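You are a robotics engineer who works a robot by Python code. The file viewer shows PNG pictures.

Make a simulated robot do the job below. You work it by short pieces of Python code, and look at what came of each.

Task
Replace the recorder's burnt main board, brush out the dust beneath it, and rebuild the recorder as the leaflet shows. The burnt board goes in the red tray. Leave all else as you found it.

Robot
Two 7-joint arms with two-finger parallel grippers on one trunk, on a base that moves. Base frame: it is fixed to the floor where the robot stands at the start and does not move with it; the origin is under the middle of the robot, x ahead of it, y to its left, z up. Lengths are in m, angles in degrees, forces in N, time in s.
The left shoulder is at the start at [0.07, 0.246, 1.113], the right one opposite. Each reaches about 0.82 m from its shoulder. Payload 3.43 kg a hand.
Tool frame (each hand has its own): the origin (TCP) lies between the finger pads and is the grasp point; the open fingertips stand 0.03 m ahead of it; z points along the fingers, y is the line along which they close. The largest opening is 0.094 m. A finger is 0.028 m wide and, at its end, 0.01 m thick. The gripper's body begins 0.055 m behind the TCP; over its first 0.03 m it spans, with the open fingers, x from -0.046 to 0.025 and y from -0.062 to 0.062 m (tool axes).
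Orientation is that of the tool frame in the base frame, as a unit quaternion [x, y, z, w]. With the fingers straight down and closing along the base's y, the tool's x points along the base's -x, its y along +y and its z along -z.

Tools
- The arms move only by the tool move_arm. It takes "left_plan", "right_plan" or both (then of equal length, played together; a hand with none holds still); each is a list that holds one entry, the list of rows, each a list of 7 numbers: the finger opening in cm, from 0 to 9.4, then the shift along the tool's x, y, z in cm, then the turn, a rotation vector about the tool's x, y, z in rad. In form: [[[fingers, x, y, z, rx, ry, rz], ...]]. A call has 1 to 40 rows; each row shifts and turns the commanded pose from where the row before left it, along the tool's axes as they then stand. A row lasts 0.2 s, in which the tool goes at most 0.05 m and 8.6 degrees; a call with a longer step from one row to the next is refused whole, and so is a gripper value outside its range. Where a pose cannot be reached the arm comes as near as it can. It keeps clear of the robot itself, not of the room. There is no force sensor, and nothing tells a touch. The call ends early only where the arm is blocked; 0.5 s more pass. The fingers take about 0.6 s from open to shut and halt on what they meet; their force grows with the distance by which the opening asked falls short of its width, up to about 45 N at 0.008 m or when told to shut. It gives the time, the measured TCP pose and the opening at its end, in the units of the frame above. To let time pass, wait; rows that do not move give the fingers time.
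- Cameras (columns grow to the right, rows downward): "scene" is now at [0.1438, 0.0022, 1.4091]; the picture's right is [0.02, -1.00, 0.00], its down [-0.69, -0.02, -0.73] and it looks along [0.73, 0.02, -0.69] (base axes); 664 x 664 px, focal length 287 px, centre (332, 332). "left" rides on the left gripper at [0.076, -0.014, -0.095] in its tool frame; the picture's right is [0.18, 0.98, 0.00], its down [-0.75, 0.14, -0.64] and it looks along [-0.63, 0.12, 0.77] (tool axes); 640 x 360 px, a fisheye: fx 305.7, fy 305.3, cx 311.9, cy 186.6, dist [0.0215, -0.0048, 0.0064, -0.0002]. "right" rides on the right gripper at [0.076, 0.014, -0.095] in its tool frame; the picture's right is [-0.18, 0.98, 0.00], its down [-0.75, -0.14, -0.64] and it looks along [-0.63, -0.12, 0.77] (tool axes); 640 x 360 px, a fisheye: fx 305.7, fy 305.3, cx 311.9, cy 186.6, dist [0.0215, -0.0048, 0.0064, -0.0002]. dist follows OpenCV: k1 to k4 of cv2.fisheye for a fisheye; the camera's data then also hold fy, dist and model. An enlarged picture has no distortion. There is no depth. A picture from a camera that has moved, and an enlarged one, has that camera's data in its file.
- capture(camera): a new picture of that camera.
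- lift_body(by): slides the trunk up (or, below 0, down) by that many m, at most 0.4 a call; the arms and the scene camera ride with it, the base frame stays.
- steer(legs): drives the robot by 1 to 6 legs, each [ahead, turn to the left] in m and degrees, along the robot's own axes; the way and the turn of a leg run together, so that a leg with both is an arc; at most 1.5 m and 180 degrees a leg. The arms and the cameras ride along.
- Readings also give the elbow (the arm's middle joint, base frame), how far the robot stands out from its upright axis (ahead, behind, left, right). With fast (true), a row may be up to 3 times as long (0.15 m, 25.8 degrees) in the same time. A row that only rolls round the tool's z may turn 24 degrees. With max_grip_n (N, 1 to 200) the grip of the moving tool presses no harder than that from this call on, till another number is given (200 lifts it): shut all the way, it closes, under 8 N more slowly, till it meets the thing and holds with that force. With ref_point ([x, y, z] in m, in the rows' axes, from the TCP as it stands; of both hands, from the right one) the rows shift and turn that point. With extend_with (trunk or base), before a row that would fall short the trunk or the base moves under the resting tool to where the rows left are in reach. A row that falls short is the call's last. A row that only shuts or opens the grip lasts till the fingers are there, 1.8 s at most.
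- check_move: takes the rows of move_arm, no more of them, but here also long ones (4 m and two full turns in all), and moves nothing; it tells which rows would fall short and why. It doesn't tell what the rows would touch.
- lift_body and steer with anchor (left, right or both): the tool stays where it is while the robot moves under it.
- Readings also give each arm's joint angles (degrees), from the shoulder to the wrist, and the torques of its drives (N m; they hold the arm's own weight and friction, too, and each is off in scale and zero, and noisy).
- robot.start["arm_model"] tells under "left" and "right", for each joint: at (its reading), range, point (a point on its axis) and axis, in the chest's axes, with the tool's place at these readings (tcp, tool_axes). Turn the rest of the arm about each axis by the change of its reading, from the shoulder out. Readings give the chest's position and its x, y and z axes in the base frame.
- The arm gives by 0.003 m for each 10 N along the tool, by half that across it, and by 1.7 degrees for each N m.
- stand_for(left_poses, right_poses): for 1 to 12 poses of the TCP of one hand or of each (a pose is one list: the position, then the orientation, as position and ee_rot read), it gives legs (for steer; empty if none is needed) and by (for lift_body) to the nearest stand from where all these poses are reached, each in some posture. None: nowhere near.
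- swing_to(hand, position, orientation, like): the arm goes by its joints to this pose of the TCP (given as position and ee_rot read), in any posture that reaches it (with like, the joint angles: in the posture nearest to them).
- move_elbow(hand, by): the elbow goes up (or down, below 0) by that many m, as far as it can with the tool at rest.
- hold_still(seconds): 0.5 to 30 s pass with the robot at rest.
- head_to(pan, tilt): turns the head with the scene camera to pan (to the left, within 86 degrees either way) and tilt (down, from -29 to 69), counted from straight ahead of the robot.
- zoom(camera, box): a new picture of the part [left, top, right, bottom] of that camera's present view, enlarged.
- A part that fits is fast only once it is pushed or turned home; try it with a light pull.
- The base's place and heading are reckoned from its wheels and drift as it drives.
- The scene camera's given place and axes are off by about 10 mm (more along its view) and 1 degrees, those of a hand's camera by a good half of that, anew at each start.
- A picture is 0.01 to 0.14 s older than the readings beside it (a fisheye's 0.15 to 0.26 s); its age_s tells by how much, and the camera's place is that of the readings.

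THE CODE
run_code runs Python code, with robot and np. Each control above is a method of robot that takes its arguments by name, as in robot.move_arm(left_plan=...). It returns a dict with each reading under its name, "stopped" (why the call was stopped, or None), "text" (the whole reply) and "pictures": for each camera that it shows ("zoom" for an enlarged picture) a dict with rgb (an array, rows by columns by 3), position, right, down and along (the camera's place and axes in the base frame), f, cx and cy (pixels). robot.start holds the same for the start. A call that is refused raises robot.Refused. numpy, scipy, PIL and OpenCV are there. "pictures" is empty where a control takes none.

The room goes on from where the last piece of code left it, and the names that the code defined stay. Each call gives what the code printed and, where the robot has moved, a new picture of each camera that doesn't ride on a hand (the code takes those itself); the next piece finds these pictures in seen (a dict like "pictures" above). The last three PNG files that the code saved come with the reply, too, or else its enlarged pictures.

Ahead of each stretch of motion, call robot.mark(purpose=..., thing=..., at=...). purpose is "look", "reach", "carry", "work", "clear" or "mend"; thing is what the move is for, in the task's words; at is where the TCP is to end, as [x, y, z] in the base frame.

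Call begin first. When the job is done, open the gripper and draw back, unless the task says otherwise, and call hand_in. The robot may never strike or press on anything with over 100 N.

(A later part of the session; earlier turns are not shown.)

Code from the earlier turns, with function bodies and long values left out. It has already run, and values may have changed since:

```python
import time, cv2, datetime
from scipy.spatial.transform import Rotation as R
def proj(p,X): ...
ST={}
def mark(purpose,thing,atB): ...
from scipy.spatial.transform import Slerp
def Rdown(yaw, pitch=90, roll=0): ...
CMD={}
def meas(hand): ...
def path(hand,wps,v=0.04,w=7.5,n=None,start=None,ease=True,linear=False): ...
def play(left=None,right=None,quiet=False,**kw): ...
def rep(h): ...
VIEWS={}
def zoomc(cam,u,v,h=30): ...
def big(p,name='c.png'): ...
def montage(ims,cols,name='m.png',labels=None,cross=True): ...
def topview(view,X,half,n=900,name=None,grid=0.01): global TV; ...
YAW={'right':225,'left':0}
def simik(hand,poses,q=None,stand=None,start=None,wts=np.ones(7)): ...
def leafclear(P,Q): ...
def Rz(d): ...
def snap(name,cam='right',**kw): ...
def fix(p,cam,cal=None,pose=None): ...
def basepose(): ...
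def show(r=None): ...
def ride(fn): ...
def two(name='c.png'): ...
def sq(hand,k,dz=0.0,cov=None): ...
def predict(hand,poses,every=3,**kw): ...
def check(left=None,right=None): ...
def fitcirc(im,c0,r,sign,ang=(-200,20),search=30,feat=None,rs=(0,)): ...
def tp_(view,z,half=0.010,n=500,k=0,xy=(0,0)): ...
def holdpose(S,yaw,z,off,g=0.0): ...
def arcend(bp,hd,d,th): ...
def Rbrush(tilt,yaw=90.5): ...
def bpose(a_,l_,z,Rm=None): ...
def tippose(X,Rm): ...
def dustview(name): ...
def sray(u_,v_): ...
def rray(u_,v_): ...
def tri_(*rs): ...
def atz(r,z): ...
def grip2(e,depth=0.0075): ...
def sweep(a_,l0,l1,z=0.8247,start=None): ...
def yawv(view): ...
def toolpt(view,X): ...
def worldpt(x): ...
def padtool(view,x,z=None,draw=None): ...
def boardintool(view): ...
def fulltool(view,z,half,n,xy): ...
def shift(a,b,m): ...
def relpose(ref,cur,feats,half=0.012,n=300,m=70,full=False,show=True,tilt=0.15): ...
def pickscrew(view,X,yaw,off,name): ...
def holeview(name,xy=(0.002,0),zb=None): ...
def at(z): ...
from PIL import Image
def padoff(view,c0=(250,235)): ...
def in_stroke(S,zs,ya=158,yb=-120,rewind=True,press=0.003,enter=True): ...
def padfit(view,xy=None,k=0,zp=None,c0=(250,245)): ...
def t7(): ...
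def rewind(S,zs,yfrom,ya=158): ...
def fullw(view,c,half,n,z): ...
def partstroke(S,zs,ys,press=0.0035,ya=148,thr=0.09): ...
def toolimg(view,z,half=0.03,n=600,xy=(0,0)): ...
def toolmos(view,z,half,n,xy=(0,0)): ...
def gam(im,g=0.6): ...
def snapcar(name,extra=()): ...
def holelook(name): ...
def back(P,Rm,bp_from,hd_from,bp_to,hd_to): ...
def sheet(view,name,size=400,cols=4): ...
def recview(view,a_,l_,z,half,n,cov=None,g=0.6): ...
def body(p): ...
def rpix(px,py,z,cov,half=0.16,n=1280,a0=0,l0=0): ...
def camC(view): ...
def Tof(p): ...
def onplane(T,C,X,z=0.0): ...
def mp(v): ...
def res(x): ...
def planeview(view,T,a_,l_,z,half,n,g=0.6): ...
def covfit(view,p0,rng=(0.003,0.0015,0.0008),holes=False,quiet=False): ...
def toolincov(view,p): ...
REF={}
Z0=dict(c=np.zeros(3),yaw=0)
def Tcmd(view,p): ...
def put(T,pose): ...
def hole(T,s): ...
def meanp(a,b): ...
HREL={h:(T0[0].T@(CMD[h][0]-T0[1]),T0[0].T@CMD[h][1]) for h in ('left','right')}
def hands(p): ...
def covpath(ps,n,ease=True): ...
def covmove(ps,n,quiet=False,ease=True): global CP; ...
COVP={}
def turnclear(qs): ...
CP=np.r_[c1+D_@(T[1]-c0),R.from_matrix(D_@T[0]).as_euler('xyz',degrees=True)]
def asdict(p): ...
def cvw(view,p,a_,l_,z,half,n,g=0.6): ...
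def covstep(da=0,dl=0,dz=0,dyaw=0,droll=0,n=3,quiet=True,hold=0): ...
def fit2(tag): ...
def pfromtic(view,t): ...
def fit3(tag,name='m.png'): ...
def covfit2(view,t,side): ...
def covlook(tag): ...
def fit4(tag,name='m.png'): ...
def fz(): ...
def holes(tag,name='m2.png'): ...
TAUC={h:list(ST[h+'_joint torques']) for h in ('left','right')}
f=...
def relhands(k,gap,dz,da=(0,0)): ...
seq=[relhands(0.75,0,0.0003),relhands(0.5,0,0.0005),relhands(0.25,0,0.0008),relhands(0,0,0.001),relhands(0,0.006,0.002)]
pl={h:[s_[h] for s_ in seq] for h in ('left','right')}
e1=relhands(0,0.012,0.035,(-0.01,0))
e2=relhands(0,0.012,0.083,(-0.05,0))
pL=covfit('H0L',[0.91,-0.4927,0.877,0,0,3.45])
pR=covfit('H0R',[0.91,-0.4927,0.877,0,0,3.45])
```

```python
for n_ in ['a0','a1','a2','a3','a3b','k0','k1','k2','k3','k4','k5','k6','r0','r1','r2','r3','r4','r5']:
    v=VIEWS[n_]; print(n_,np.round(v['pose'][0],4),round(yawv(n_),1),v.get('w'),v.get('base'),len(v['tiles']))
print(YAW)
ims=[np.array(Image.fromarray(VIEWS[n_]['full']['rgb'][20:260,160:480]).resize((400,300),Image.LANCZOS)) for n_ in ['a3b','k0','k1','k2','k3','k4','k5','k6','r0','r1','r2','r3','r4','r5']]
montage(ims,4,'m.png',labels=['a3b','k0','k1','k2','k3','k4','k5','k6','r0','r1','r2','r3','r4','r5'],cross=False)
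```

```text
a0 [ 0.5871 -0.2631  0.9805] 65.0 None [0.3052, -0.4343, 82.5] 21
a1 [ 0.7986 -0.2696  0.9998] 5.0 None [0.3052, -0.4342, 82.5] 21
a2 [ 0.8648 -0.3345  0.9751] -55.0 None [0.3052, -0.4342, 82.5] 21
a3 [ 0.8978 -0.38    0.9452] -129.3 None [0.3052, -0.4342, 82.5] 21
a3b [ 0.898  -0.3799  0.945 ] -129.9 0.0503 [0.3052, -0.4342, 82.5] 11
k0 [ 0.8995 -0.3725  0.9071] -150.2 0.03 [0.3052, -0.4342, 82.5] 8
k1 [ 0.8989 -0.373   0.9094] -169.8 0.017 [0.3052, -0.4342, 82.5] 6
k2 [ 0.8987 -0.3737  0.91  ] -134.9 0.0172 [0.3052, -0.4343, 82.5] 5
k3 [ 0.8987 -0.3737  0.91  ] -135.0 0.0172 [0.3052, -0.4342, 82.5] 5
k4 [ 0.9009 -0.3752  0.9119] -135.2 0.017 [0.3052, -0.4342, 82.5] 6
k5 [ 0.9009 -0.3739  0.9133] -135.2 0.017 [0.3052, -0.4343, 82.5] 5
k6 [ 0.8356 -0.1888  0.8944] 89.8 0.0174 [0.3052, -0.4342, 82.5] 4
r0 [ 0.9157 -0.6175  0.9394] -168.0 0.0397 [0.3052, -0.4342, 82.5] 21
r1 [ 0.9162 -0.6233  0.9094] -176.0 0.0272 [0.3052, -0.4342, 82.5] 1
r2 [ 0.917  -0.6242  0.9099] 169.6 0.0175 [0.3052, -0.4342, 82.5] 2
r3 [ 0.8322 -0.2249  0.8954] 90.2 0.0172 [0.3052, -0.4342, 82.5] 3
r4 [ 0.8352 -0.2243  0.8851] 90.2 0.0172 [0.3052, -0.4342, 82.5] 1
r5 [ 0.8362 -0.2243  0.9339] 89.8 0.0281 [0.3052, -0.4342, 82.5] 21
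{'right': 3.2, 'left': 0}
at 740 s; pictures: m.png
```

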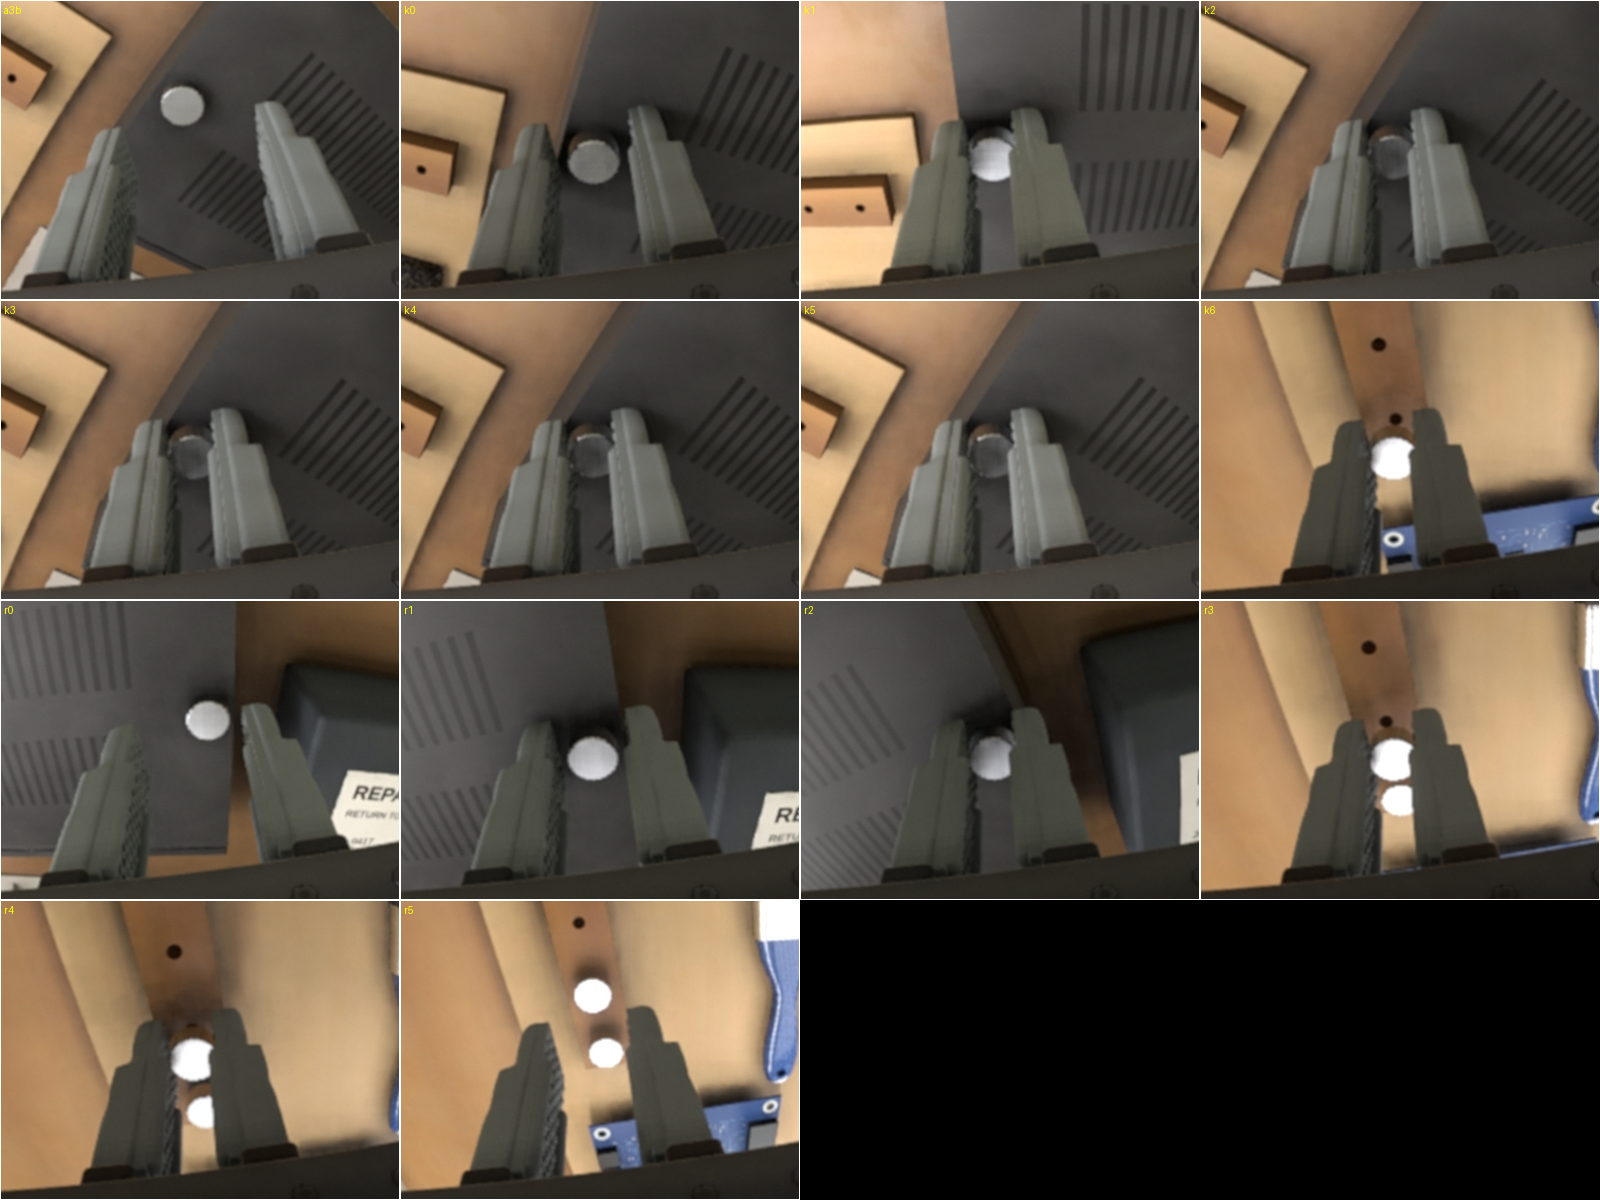

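```python
bp,hd=basepose(); TURN=65-hd
turnclear({h:np.array(ST[h+'_joint angles']) for h in ('left','right')})
mark('reach','thumb screw',np.array([0.8348,-0.186,0.875]))
r=ride(lambda: robot.steer(legs=[[0.0,float(TURN)]]))
rep('right')
Pk=np.array([0.8352,-0.186,0.912])
pp=path('right',[((0.84,-0.14,0.95),Rbrush(0,72)@R.from_euler('y',8,degrees=True).as_matrix(),2.2),(Pk,Rdown(90),3.2)],v=0.03,w=7.5)
o=predict('right',pp,every=3); q0=o[-1][0]
print([np.round(p[1][:,2],2) for p in pp])
for nm,P in (('L',np.array([0.9035,-0.3675,0.912])),('R',np.array([0.9186,-0.617,0.912]))):
    st=(Pk,Rdown(90),0); ps=path('right',[(P,Rdown(90),0)],start=st); q=simik('right',ps,q=q0)[-1][0]
    for sg in (1,-1):
        oo=simik('right',[(P,Rdown(90+sg*d),0) for d in range(0,(130 if sg>0 else 290),10)],q=q)
        print(nm,[(90+sg*10*i,int(x[0][6]),round(min(leafclear(x[1][3],x[1][5]),leafclear(x[1][1],x[1][3])),3)) for i,x in enumerate(oo)][::3])
```

```text
left [np.float64(0.098), np.float64(0.141), np.float64(0.185), np.float64(0.23), np.float64(0.275), np.float64(0.319), np.float64(0.363), np.float64(0.406), np.float64(0.448)] elbow [ 0.016 -0.056  1.178] wrist [0.329 0.01  1.076]
right [np.float64(0.127), np.float64(0.134), np.float64(0.139), np.float64(0.142), np.float64(0.143), np.float64(0.142), np.float64(0.137), np.float64(0.137), np.float64(0.153)] elbow [ 0.618 -0.387  1.269] wrist [ 0.825 -0.158  1.136]
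t 743.2 stopped None | base [ 0.1514 -0.5076] 65.2 chest [ 0.1564 -0.5066  1.1504]
  left [0.4721 0.0645 0.962 ] w 0.0 q [98.1, 19.4, 66.8, 81.3, 63.4, 25.9, 47.1] elbow [ 0.0169 -0.055   1.1788]
  right [ 0.8411 -0.0747  0.9656] w 0.0 q [123.3, 25.1, -1.9, 59.5, 19.6, -47.4, -0.7] elbow [ 0.6154 -0.3815  1.2726]
right t 743.2 P [ 0.8411 -0.0747  0.9656] err mm [-0.4  0.9 -2.9] deg [ 0.    0.02 -0.13] w 0.0 
   q [123.3, 25.1, -1.9, 59.5, 19.6, -47.4, -0.7] tau [17.3, -4.86, 2.12, -7.25, 0.25, 0.29, 0.02] elbow [ 0.6154 -0.3815  1.2726]
0 [123.  25.  -2.  57.  20. -52.   1.] elbow [ 0.619 -0.383  1.267] wrist [ 0.831 -0.154  1.143] leaf 0.157 shelf 0.198 err 0.0
3 [115.  23.  -2.  43.  20. -78.   4.] elbow [ 0.618 -0.364  1.236] wrist [ 0.845 -0.131  1.15 ] leaf 0.148 shelf 0.196 err 0.0
6 [111.  22.  -2.  39.  18. -92.  -1.] elbow [ 0.617 -0.356  1.219] wrist [ 0.846 -0.124  1.136] leaf 0.137 shelf 0.21 err 0.0
9 [123.  27.  -5.  64.   6. -66. -26.] elbow [ 0.628 -0.394  1.266] wrist [ 0.835 -0.186  1.102] leaf 0.133 shelf 0.215 err 0.0
[array([ 0.05,  0.39, -0.92]), array([ 0.02,  0.31, -0.95]), array([-0.  ,  0.21, -0.98]), array([-0.02,  0.12, -0.99]), array([-0.04,  0.02, -1.  ]), array([-0.04, -0.08, -1.  ]), array([-0.03, -0.11, -0.99]), array([-0.02, -0.07, -1.  ]), array([-0.  , -0.02, -1.  ]), array([ 0., -0., -1.])]
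L [(90, -42, np.float64(0.146)), (120, -66, np.float64(0.145)), (150, -90, np.float64(0.142)), (180, -114, np.float64(0.137)), (210, -139, np.float64(0.13))]
L [(90, -42, np.float64(0.146)), (60, -18, np.float64(0.146)), (30, 5, np.float64(0.144)), (0, 30, np.float64(0.142)), (-30, 55, np.float64(0.138)), (-60, 81, np.float64(0.134)), (-90, 108, np.float64(0.13)), (-120, 136, np.float64(0.126)), (-150, 165, np.float64(0.122)), (-180, 172, np.float64(0.1))]
R [(90, -73, np.float64(0.152)), (120, -103, np.float64(0.152)), (150, -133, np.float64(0.152)), (180, -163, np.float64(0.152)), (210, -172, np.float64(0.138))]
R [(90, -73, np.float64(0.152)), (60, -49, np.float64(0.154)), (30, -25, np.float64(0.155)), (0, 0, np.float64(0.155)), (-30, 24, np.float64(0.154)), (-60, 51, np.float64(0.152)), (-90, 78, np.float64(0.149)), (-120, 106, np.float64(0.146)), (-150, 134, np.float64(0.143)), (-180, 163, np.float64(0.14))]
at 743 s; pictures: scene
```

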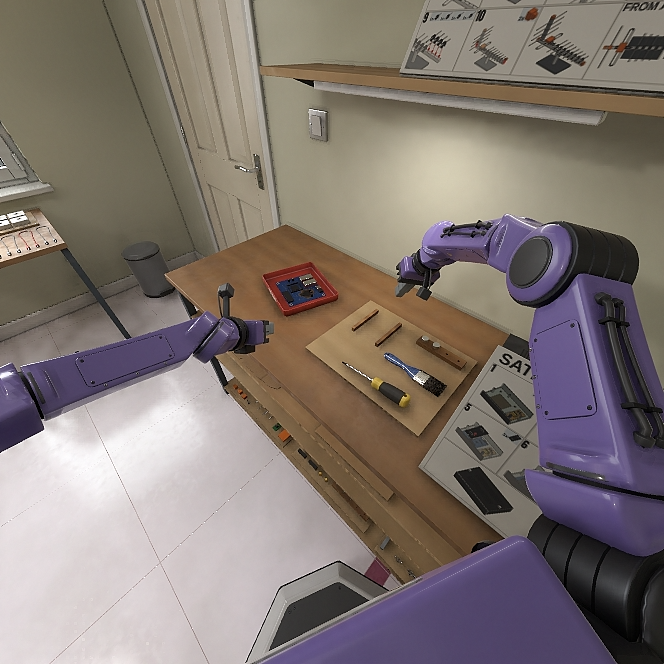

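```python
Pk=np.array([0.8352,-0.186,0.900])
sl=Slerp([0,1],R.from_matrix(np.array([CMD['right'][1],Rdown(90)])))
pp=path('right',[((0.837,-0.165,0.935),sl(0.72).as_matrix(),2.8),(Pk,Rdown(90),3.2)],v=0.03,w=7.5)
play(right=pp,max_grip_n=200)
snap('I0','right',at=[np.array([0.8352,-0.186,0.8545]),np.array([0.8358,-0.2561,0.842])],h=40)
zt=VIEWS['I0']['full']['_pose'][0][2]-0.8545
def knobfit(view,z,xy=(0,0),k=0,half=0.015,n=450,r=9.0,ang_=(-180,180),search=45):
    im=tp_(view,z,half,n,k,xy); s=n/(2*half*1000)
    sc,c=fitcirc(im,((n-1)/2,(n-1)/2),r*s,-1,ang=ang_,search=search,rs=np.arange(-6,6.1,1.5))
    o=im.copy(); cv2.circle(o,(int(round(c[0])),int(round(c[1]))),int(round(c[2])),(0,255,0),1)
    x=np.array([xy[0]-(c[1]-(n-1)/2)/s/1000,xy[1]+(c[0]-(n-1)/2)/s/1000,z]); print(view,'circle at',np.round(x*1000,2),'r',round(c[2]/s,2),'score',round(sc,1))
    return x,o
x,o=knobfit('I0',zt)
zt2=VIEWS['I0']['full']['_pose'][0][2]-0.842
montage([o,tp_('I0',zt2,0.015,450,1,(0.0700,0)),tp_('r5',0.9339-0.8545,0.015,450,np.argmax([(tp_('r5',0.08,0.015,50,k).sum(-1)>0).mean() for k in range(21)]))],3,'m.png'); big(VIEWS['I0']['full'])
```

```text
right t 745.9 P [ 0.8354 -0.1861  0.8965] err mm [ 0.2 -0.1 -3.5] deg [ 0.   -0.   -0.23] w 0.0326 
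   q [120.8, 27.2, -4.2, 63.5, 5.2, -64.0, -26.6] tau [15.69, -5.9, 1.71, -6.81, 0.15, 0.03, 0.0] elbow [ 0.6268 -0.3901  1.256 ]
I0 circle at [ 0.63  3.08 42.25] r 9.2 score 3.2
at 746 s; pictures: scene, m.png, c.png
```

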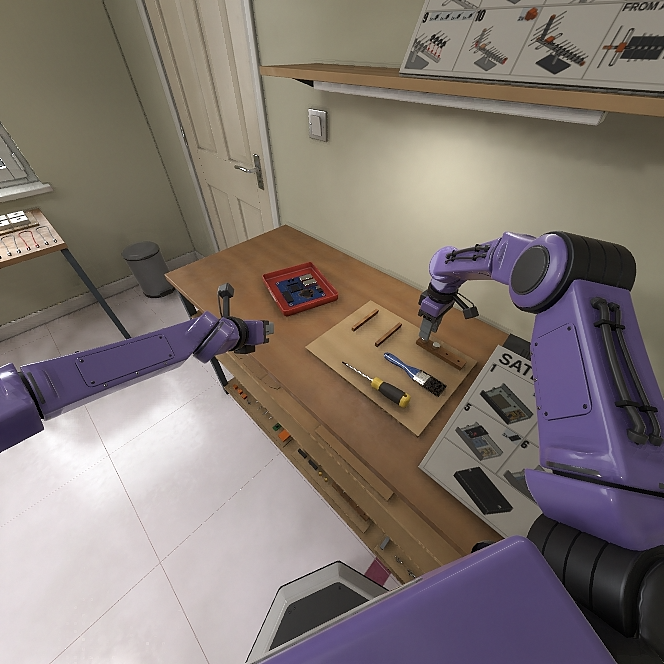

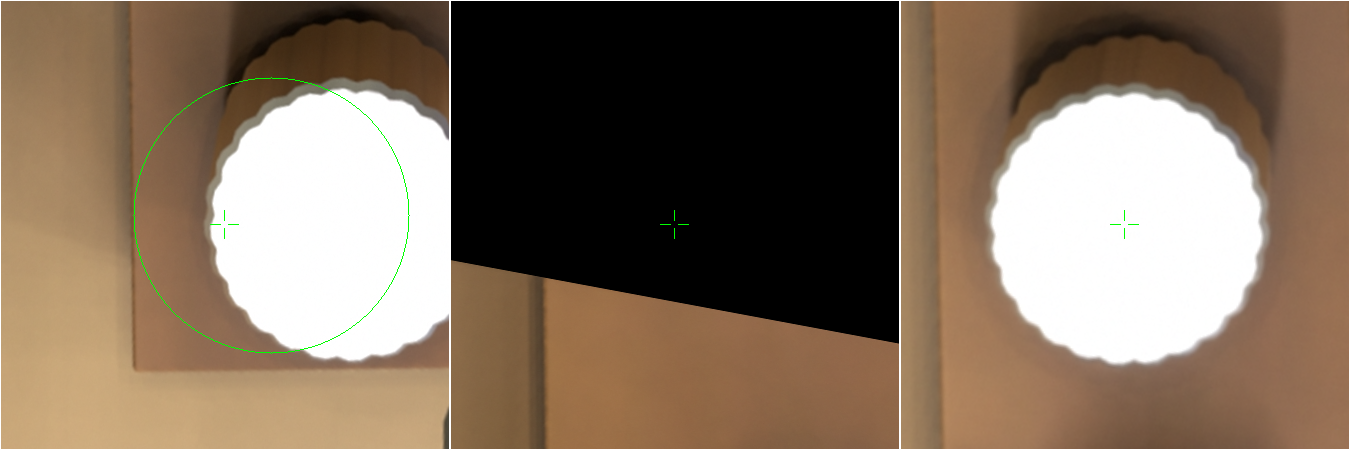

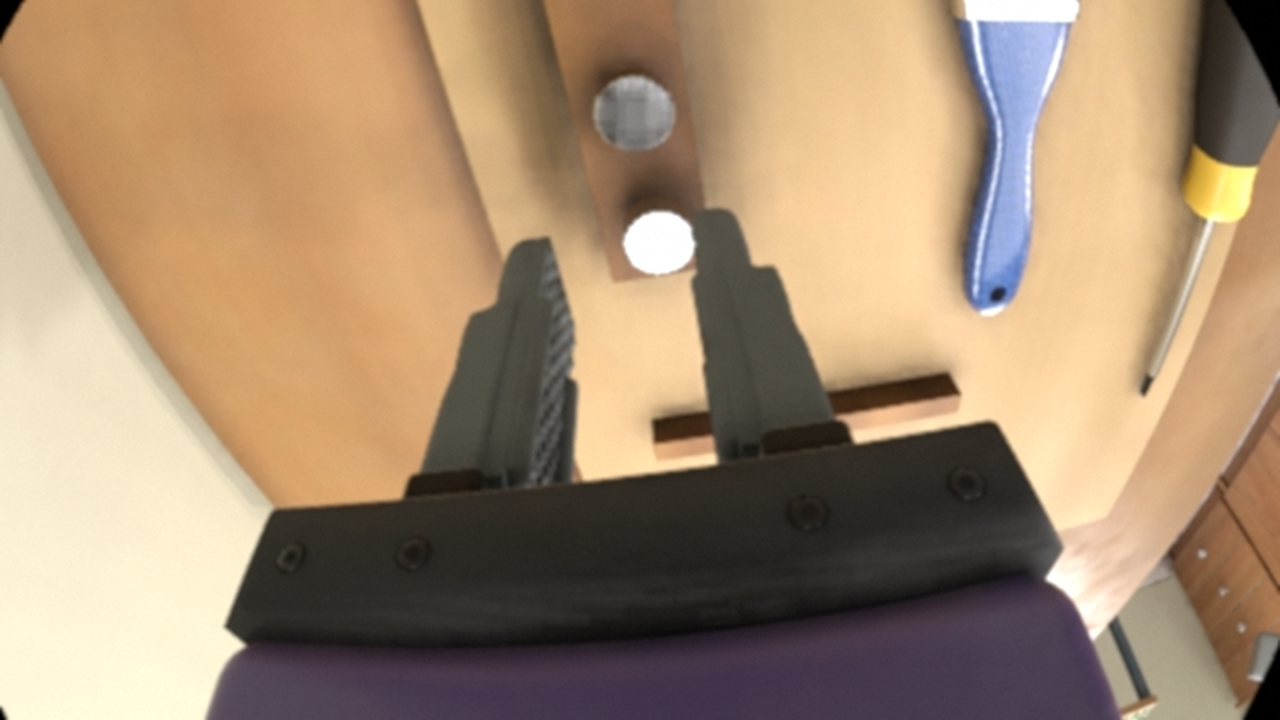

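```python
def knobfit(view,z,xy=(0,0),k=0,half=0.015,n=450,r=9.2,ang_=(-180,180),search=45,sign=-1):
    im=tp_(view,z,half,n,k,xy); s=n/(2*half*1000)
    sc,c=fitcirc(im,((n-1)/2,(n-1)/2),r*s,sign,ang=ang_,search=search,rs=np.arange(-9,9.1,1.5))
    o=im.copy(); cv2.circle(o,(int(round(c[0])),int(round(c[1]))),int(round(c[2])),(0,255,0),1)
    x=np.array([xy[0]-(c[1]-(n-1)/2)/s/1000,xy[1]+(c[0]-(n-1)/2)/s/1000,z]); print(view,'circle at',np.round(x*1000,2),'r',round(c[2]/s,2),'score',round(sc,1))
    return x,o
x,o=knobfit('I0',zt,(0,0.008))
k5_=int(np.argmax([(tp_('r5',0.08,0.015,50,k).sum(-1)>0).mean() for k in range(21)]))
x5,o5=knobfit('r5',0.9339-0.8545,k=k5_)
snap('I0b','right')
Pv,Rv=VIEWS['I0']['full']['_pose']; Xk=Pv+Rv@x; print(Xk)
montage([o,o5],2,'m.png')
a_=topview('I0b',(0.80,-0.2,0.842),0.11,880,grid=0.02); b_=topview('r5',(0.80,-0.2,0.842),0.11,880,grid=0.02); montage([a_,b_],2,'t.png',cross=False)
```

```text
I0 circle at [-0.03  7.92 42.25] r 9.0 score 24.7
r5 circle at [-0.2  0.2 79.4] r 8.9 score 25.0
[ 0.8269 -0.185   0.8545]
at 746 s; pictures: m.png, t.png
```

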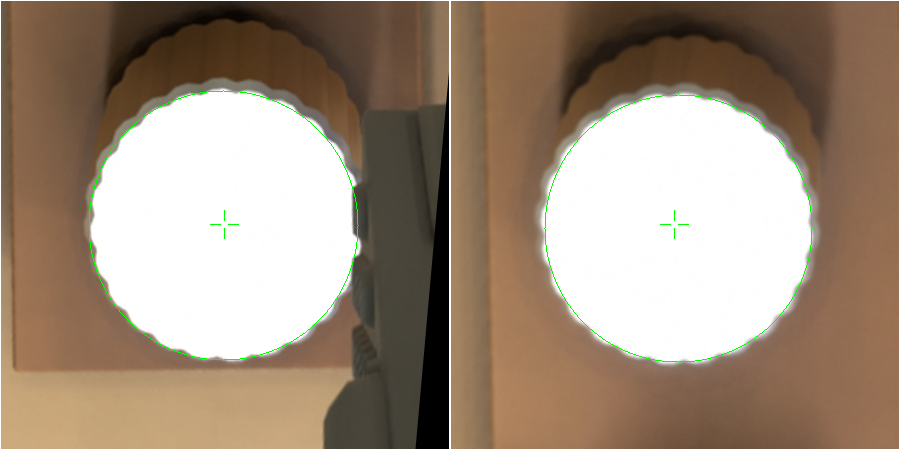

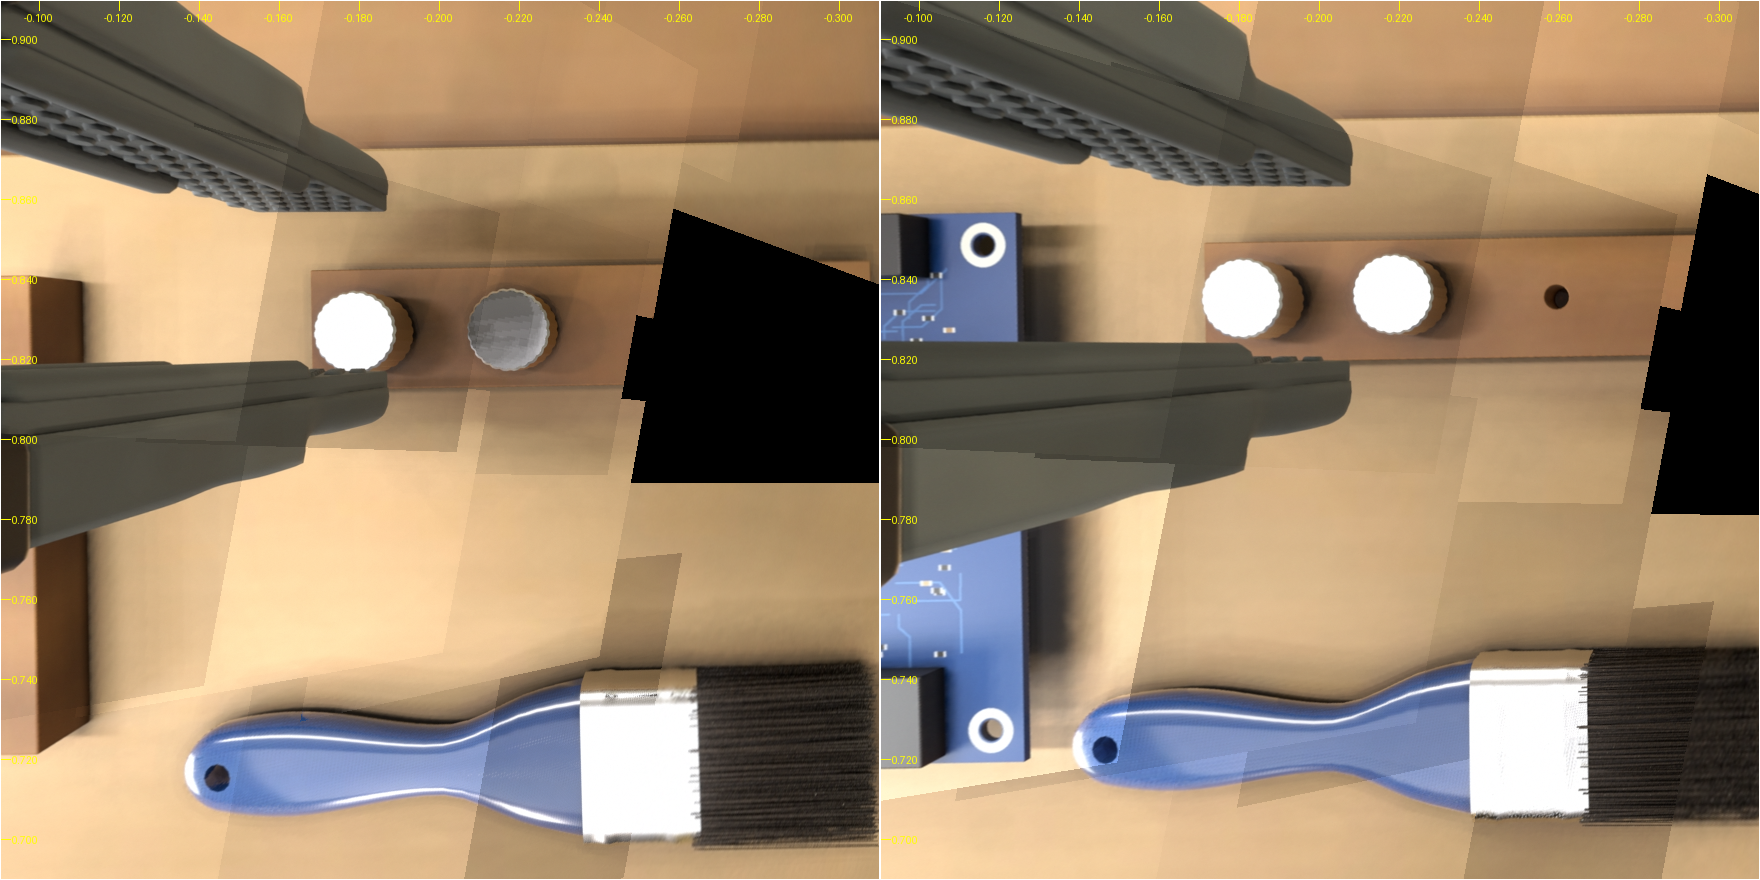

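```python
CMD['right'][0]=CMD['right'][0]+np.array([0,0,-0.0032])
Pg=worldpt([0.00015,0.008,0.04225-0.0205]); Rg=Rdown(90); print(Pg)
mark('reach','thumb screw',Pg)
play(right=[(Pg+[0.0015,0,0.016],Rg,3.0),(Pg+[0,0,0.008],Rg,2.8),(Pg,Rg,2.7),(Pg,Rg,0.0)])
def knoblook(name,z=0.0205,extra=()):
    snap(name,'right',at=[worldpt([0.003,0,0.025])]+list(extra),h=45)
    return knobfit(name,z,ang_=(-200,20),search=36)
x,o=knoblook('I1')
montage([o,tp_('I1',0.0325,0.015,450)],2,'m.png')
```

```text
[ 0.8272 -0.1862  0.8751]
right t 747.4 P [ 0.8268 -0.1842  0.8744] err mm [-0.4  1.9 -0.7] deg [ 0.    0.   -0.23] w 0.0177 
   q [118.8, 26.7, -3.7, 64.6, 4.6, -60.6, -27.1] tau [15.44, -4.33, 1.3, -6.18, 0.1, -0.1, -0.01] elbow [ 0.6316 -0.3844  1.2498]
I1 circle at [ 1.62 -0.1  20.5 ] r 8.7 score 16.2
at 747 s; pictures: scene, m.png
```

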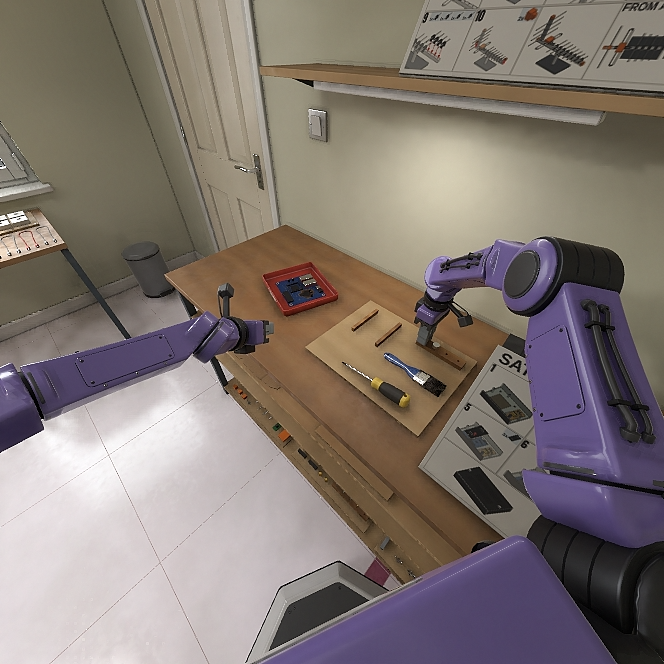

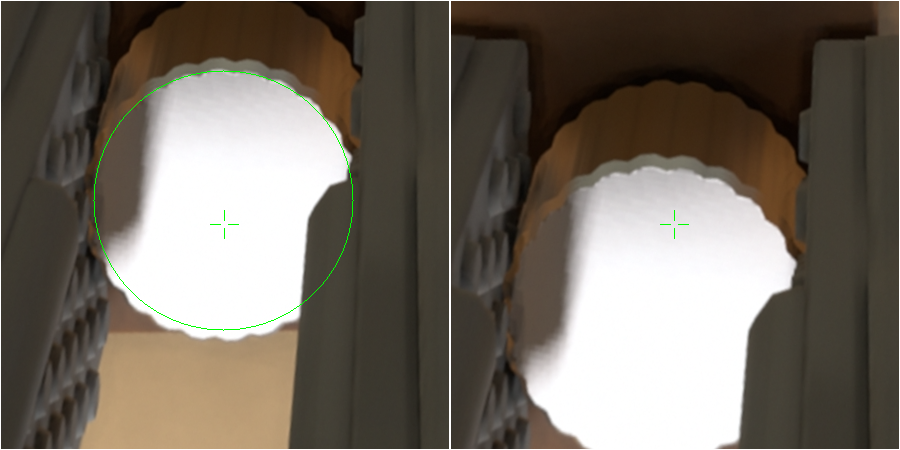

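```python
OFF=np.array([0.0013,-0.0001,0.0325])
SLp=np.array([0.8958,-0.3690]); Y0=215
e1=holdpose(SLp,Y0,0.940,OFF)
p0=[(Pg+[0,0,0.008],Rg,0.0),(Pg+[0,0,0.022],Rg,0.0)]
wps=[(Pg+[0.006,-0.016,0.058],Rdown(112),0.0),((0.866,-0.29,0.95),Rdown(168),0.0),e1]
pp=p0+path('right',wps,v=0.03,w=8.3,start=p0[-1])
print(len(pp)); o=predict('right',pp,every=5)
mark('carry','thumb screw',holdpose(SLp,Y0,0.913,OFF)[0])
if check(right=pp):
    play(right=pp)
    snap('I2','right')
    t=zoomc('right',*proj(fix(VIEWS['I2']['full'],'right'),worldpt([0.001,0,0.05])),30); t['_pose']=VIEWS['I2']['tiles'][0]['_pose']; VIEWS['I2']['tiles'].append(t)
    zt=VIEWS['I2']['full']['_pose'][0][2]-0.877
    montage([gam(toolmos('I2',zt,0.015,450)),gam(toolmos('I2',0.0205,0.015,450)),gam(toolmos('I2',0.0325,0.015,450))],3,'m.png'); big(VIEWS['I2']['full'])
```

```text
19
0 [120.  27.  -4.  65.   5. -61. -27.] elbow [ 0.63  -0.388  1.255] wrist [ 0.827 -0.186  1.073] leaf 0.118 shelf 0.228 err 0.0
5 [130.  32.  -3.  70.  -3. -67. -49.] elbow [ 0.637 -0.427  1.286] wrist [ 0.835 -0.208  1.126] leaf 0.142 shelf 0.194 err 0.0001
10 [140.  45.  -2.  76. -18. -70. -85.] elbow [ 0.66  -0.495  1.289] wrist [ 0.859 -0.27   1.139] leaf 0.147 shelf 0.175 err 0.0001
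15 [ 152.   59.   -5.   79.  -32.  -76. -122.] elbow [ 0.676 -0.566  1.266] wrist [ 0.883 -0.336  1.137] leaf 0.149 shelf 0.178 err 0.0
18 [ 160.   66.   -8.   80.  -38.  -79. -141.] elbow [ 0.679 -0.599  1.246] wrist [ 0.895 -0.37   1.13 ] leaf 0.14 shelf 0.189 err 0.0001
every row is in reach
right t 751.8 P [ 0.8956 -0.3679  0.9388] err mm [ 0.8  1.9 -1.2] deg [ 0.05 -0.1   0.04] w 0.0177 
   q [159.2, 66.3, -7.5, 79.8, -38.1, -79.2, -140.9] tau [9.79, -15.07, 6.86, -3.63, -0.01, 0.09, 0.04] elbow [ 0.6779 -0.5974  1.2473]
at 752 s; pictures: scene, m.png, c.png
```

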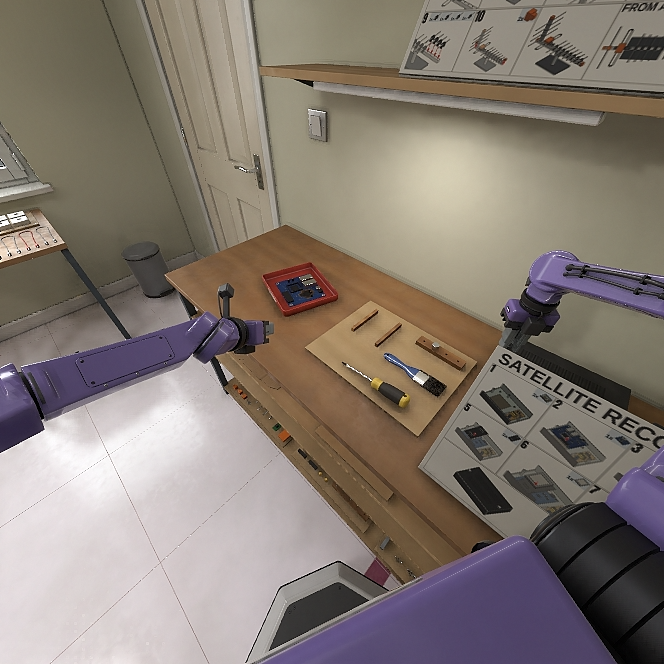

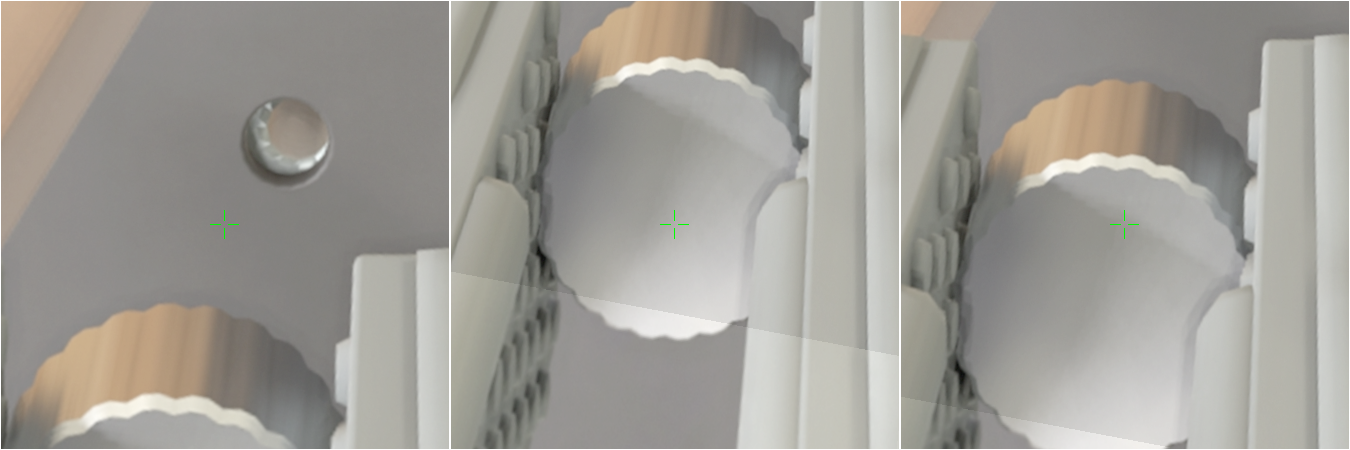

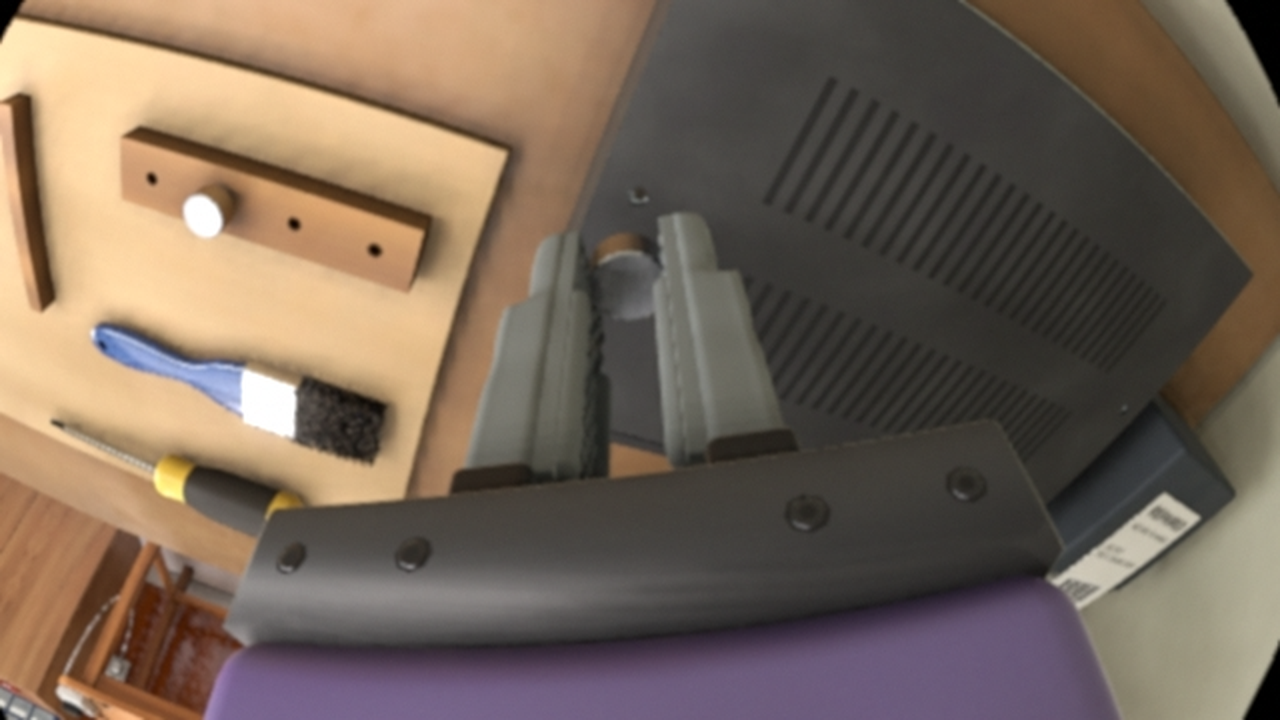

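```python
pc=covfit('I2',[0.9035-0.0,-0.4932+0.006,0.877,0,0,3.6],rng=(0.003,0.002,0.001,0.0007))
Pv,Rv=VIEWS['I2']['full']['_pose']; Xh=Pv+Rv@np.array([0.0056,0.0042,zt]); print('hole seen',Xh)
p0_=np.r_[Xh-Rz(3.6)@np.array([0,0.125,0]),0,0,3.6]
pc=covfit('I2',p0_,rng=(0.002,0.001,0.0007))
def holetool(view,p,s): return toolpt(view,Tof(p)[1]+Tof(p)[0]@np.array([0,s*0.125,0]))
h_=holetool('I2',pc,1); print('hole in tool',np.round(h_*1000,2))
Image.fromarray(planeview('I2',Tof(pc),0,0.06,0,0.08,800)).save('t.png')
POSTOFF=Tof(pc)[0].T@Rv@np.array([0.00545-h_[0]*0,0.0048,h_[2]])-Tof(pc)[0].T@Rv@np.array([0.0056,0.0042,h_[2]]); print('post rel. to hole',np.round(POSTOFF*1000,2))
```

```text
I2 n 170 med res 0.039 pose [ 0.9019 -0.4869  0.8766] [-0.11  0.15  3.44]
hole seen [ 0.9023 -0.3686  0.877 ]
I2 n 276 med res 0.046 pose [ 0.9097 -0.4935  0.8768] [-0.02  0.08  3.52]
hole in tool [ 5.29  4.15 62.75]
post rel. to hole [ 0.19 -0.59 -0.  ]
at 752 s; pictures: t.png
```

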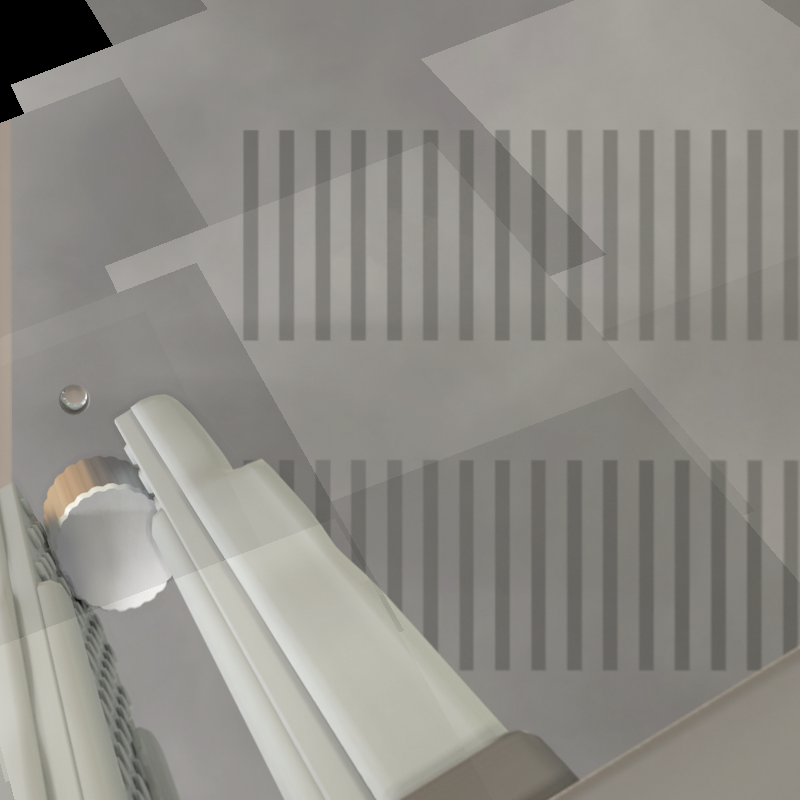

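```python
pts=[np.array([0.8365,-0.2942,0.842]),np.array([0.8358,-0.2591,0.842])]
ims=[];lab=[]
for X in pts:
    for v in ['F1','G4L','H0L','I2']:
        ims.append(topview(v,X,0.015,300,grid=None)); lab.append(v)
montage(ims,4,'m.png',labels=lab)
print(VIEWS['I0']['pose'][0],VIEWS['I0']['full']['_pose'][0],VIEWS['I0']['campose'] if 'campose' in VIEWS['I0'] else None)
print(VIEWS['I2']['pose'][0],VIEWS['I2']['full']['_pose'][0],VIEWS['I2']['campose'])
show()
```

```text
[ 0.8354 -0.1861  0.8965] [ 0.8348 -0.185   0.8968] (array([ 0.8342, -0.184 ,  0.897 ]), array([[ 0.0058, -1.    , -0.0004],
       [-1.    , -0.0058,  0.0002],
       [-0.0002,  0.0004, -1.    ]]))
[ 0.8956 -0.3679  0.9388] [ 0.8954 -0.3683  0.9396] (array([ 0.8953, -0.3687,  0.9403]), array([[ 0.8189,  0.5739, -0.0031],
       [ 0.5739, -0.8189, -0.0001],
       [-0.0026, -0.0017, -1.    ]]))
t 751.8 stopped None | base [ 0.1514 -0.5076] 65.2 chest [ 0.1571 -0.5069  1.1506]
  left [0.4726 0.0643 0.9621] w 0.0 q [98.0, 19.4, 66.8, 81.3, 63.3, 25.8, 47.2] elbow [ 0.0169 -0.055   1.1788]
  right [ 0.8956 -0.3679  0.9388] w 0.0177 q [159.2, 66.3, -7.5, 79.8, -38.1, -79.2, -140.9] elbow [ 0.6779 -0.5974  1.2473]
at 752 s; pictures: m.png
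```

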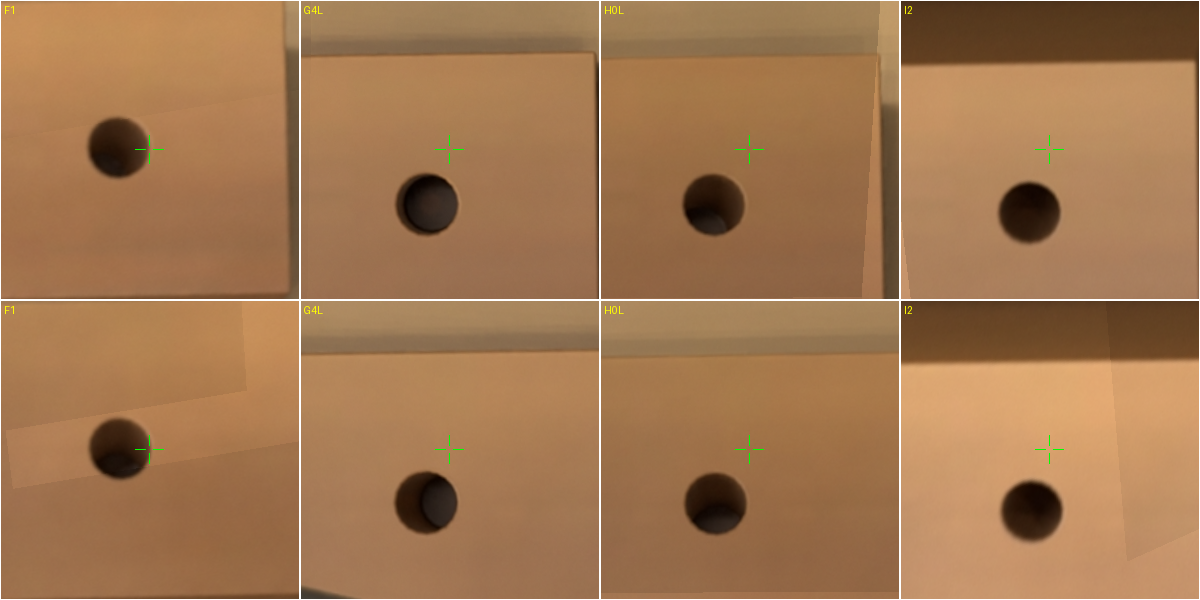

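```python
vs=['F1','F1L','F3L','G0L','G0R','G1R','G2R','G3L']
montage([topview(v,(0.75,-0.07,0.8275),0.13,400,grid=0.05) for v in vs],4,'m.png',labels=vs)
vs=['F1','F1L','F3L','G0R','G1R','G2R','I0b','I2']
montage([topview(v,(0.722,-0.146,0.837),0.02,300,grid=None) for v in vs],4,'m2.png',labels=vs)
```

```text
at 752 s; pictures: m.png, m2.png
```

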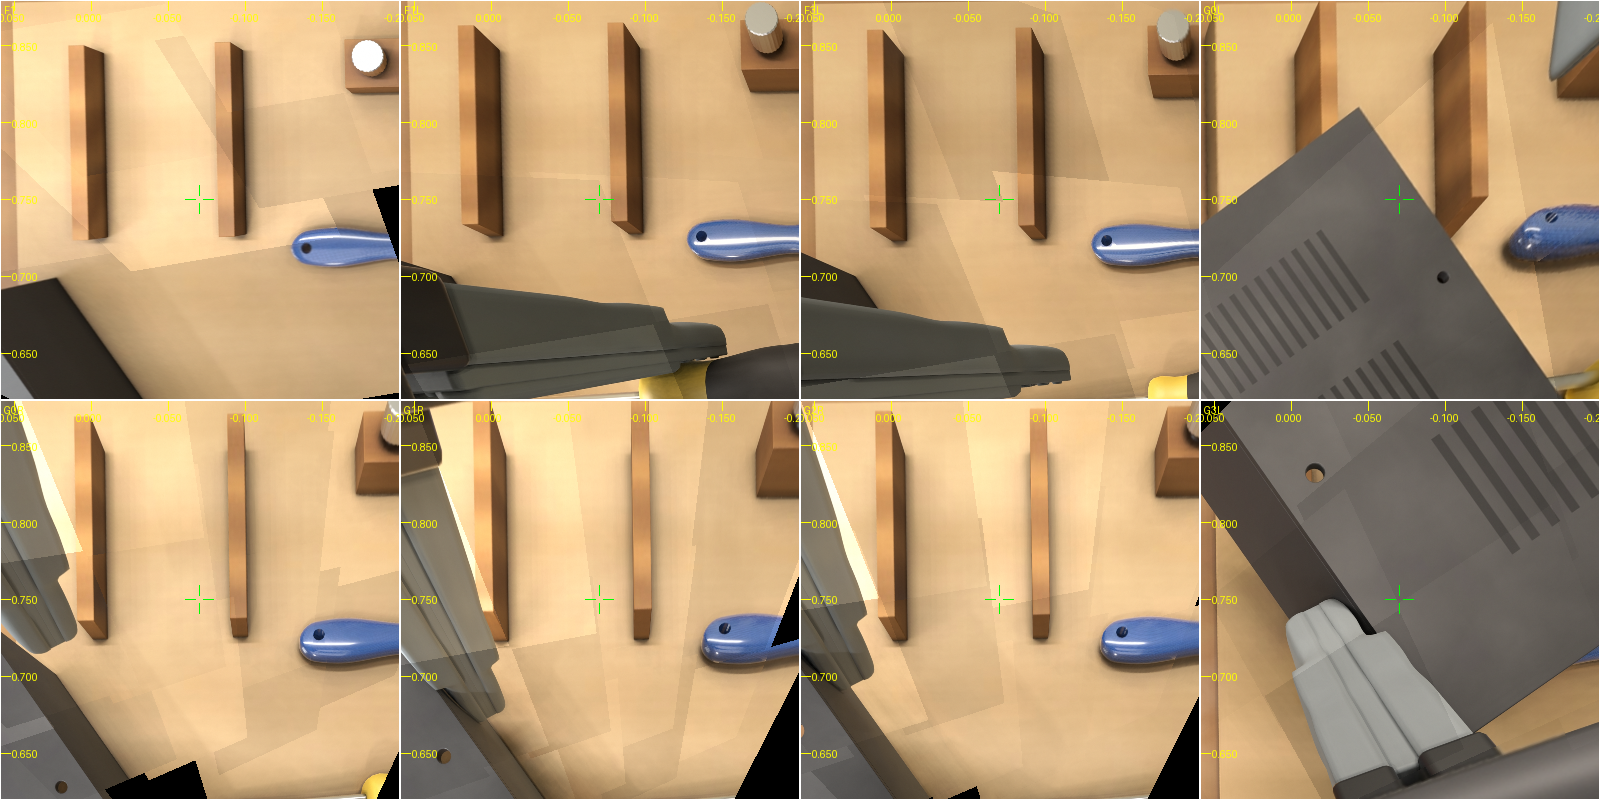

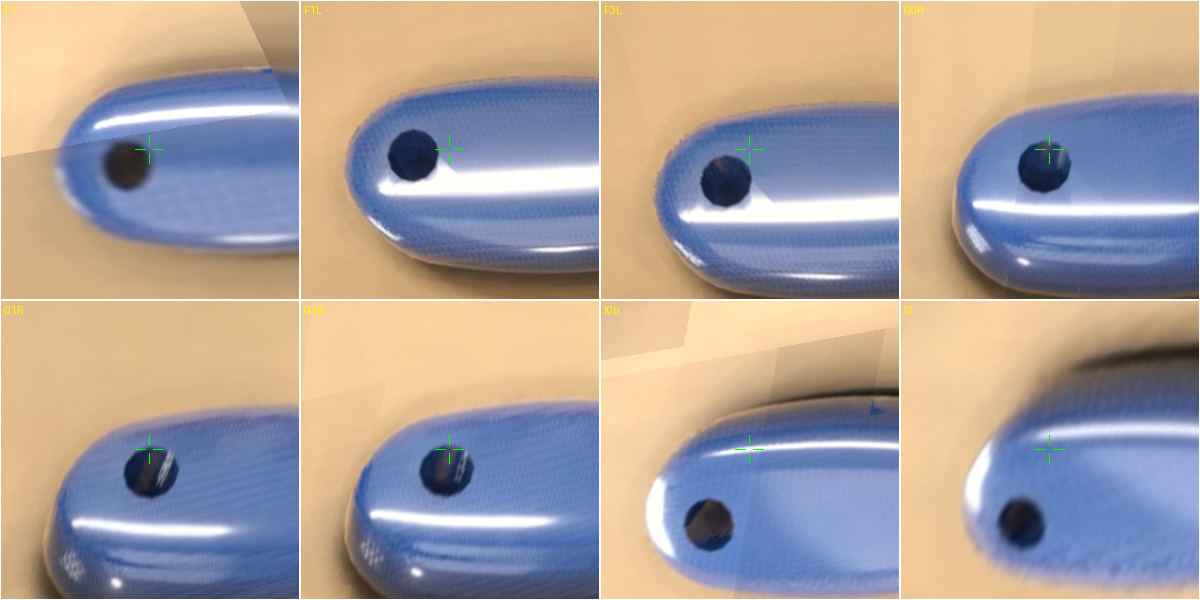

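```python
OFF=np.array([0.00135,-0.0001,0.0325])
P1_=worldpt([0.00395,0.00475,0.06275-0.043]); Rk=CMD['right'][1]
play(right=path('right',[(P1_+[0,0,0.008],Rk,0.0),(P1_,Rk,0.0)],n=3,ease=False)+[(P1_,Rk,0.0)])
tau0=list(ST['right_joint torques'])
def covtool(name,pprev,s):
    snap(name,'right'); p=covfit(name,pprev,rng=(0.0025,0.0015,0.001,0.0007)); h=holetool(name,p,s); print('hole in tool',np.round(h*1000,2),'tilt',np.round(np.degrees((VIEWS[name]['full']['_pose'][1].T@Tof(p)[0][:,2])[:2]),2)); return p,h
pc,h_=covtool('I3',pc,1)
montage([gam(toolmos('I3',h_[2],0.015,450)),gam(toolmos('I3',0.0205,0.015,450))],2,'m.png')
```

```text
right t 752.7 P [ 0.9017 -0.3689  0.9206] err mm [0.9 2.6 0.4] deg [-0.1  -0.05  0.14] w 0.0177 
   q [154.1, 67.3, -4.8, 77.7, -38.8, -77.0, -142.7] tau [9.18, -13.91, 7.11, -3.89, -0.06, 0.14, -0.06] elbow [ 0.6865 -0.5902  1.2347]
I3 n 243 med res 0.049 pose [ 0.9098 -0.4925  0.8751] [ 0.06 -0.06  3.51]
hole in tool [ 1.33 -1.16 45.43] tilt [-0.09  0.1 ]
at 753 s; pictures: scene, m.png
```

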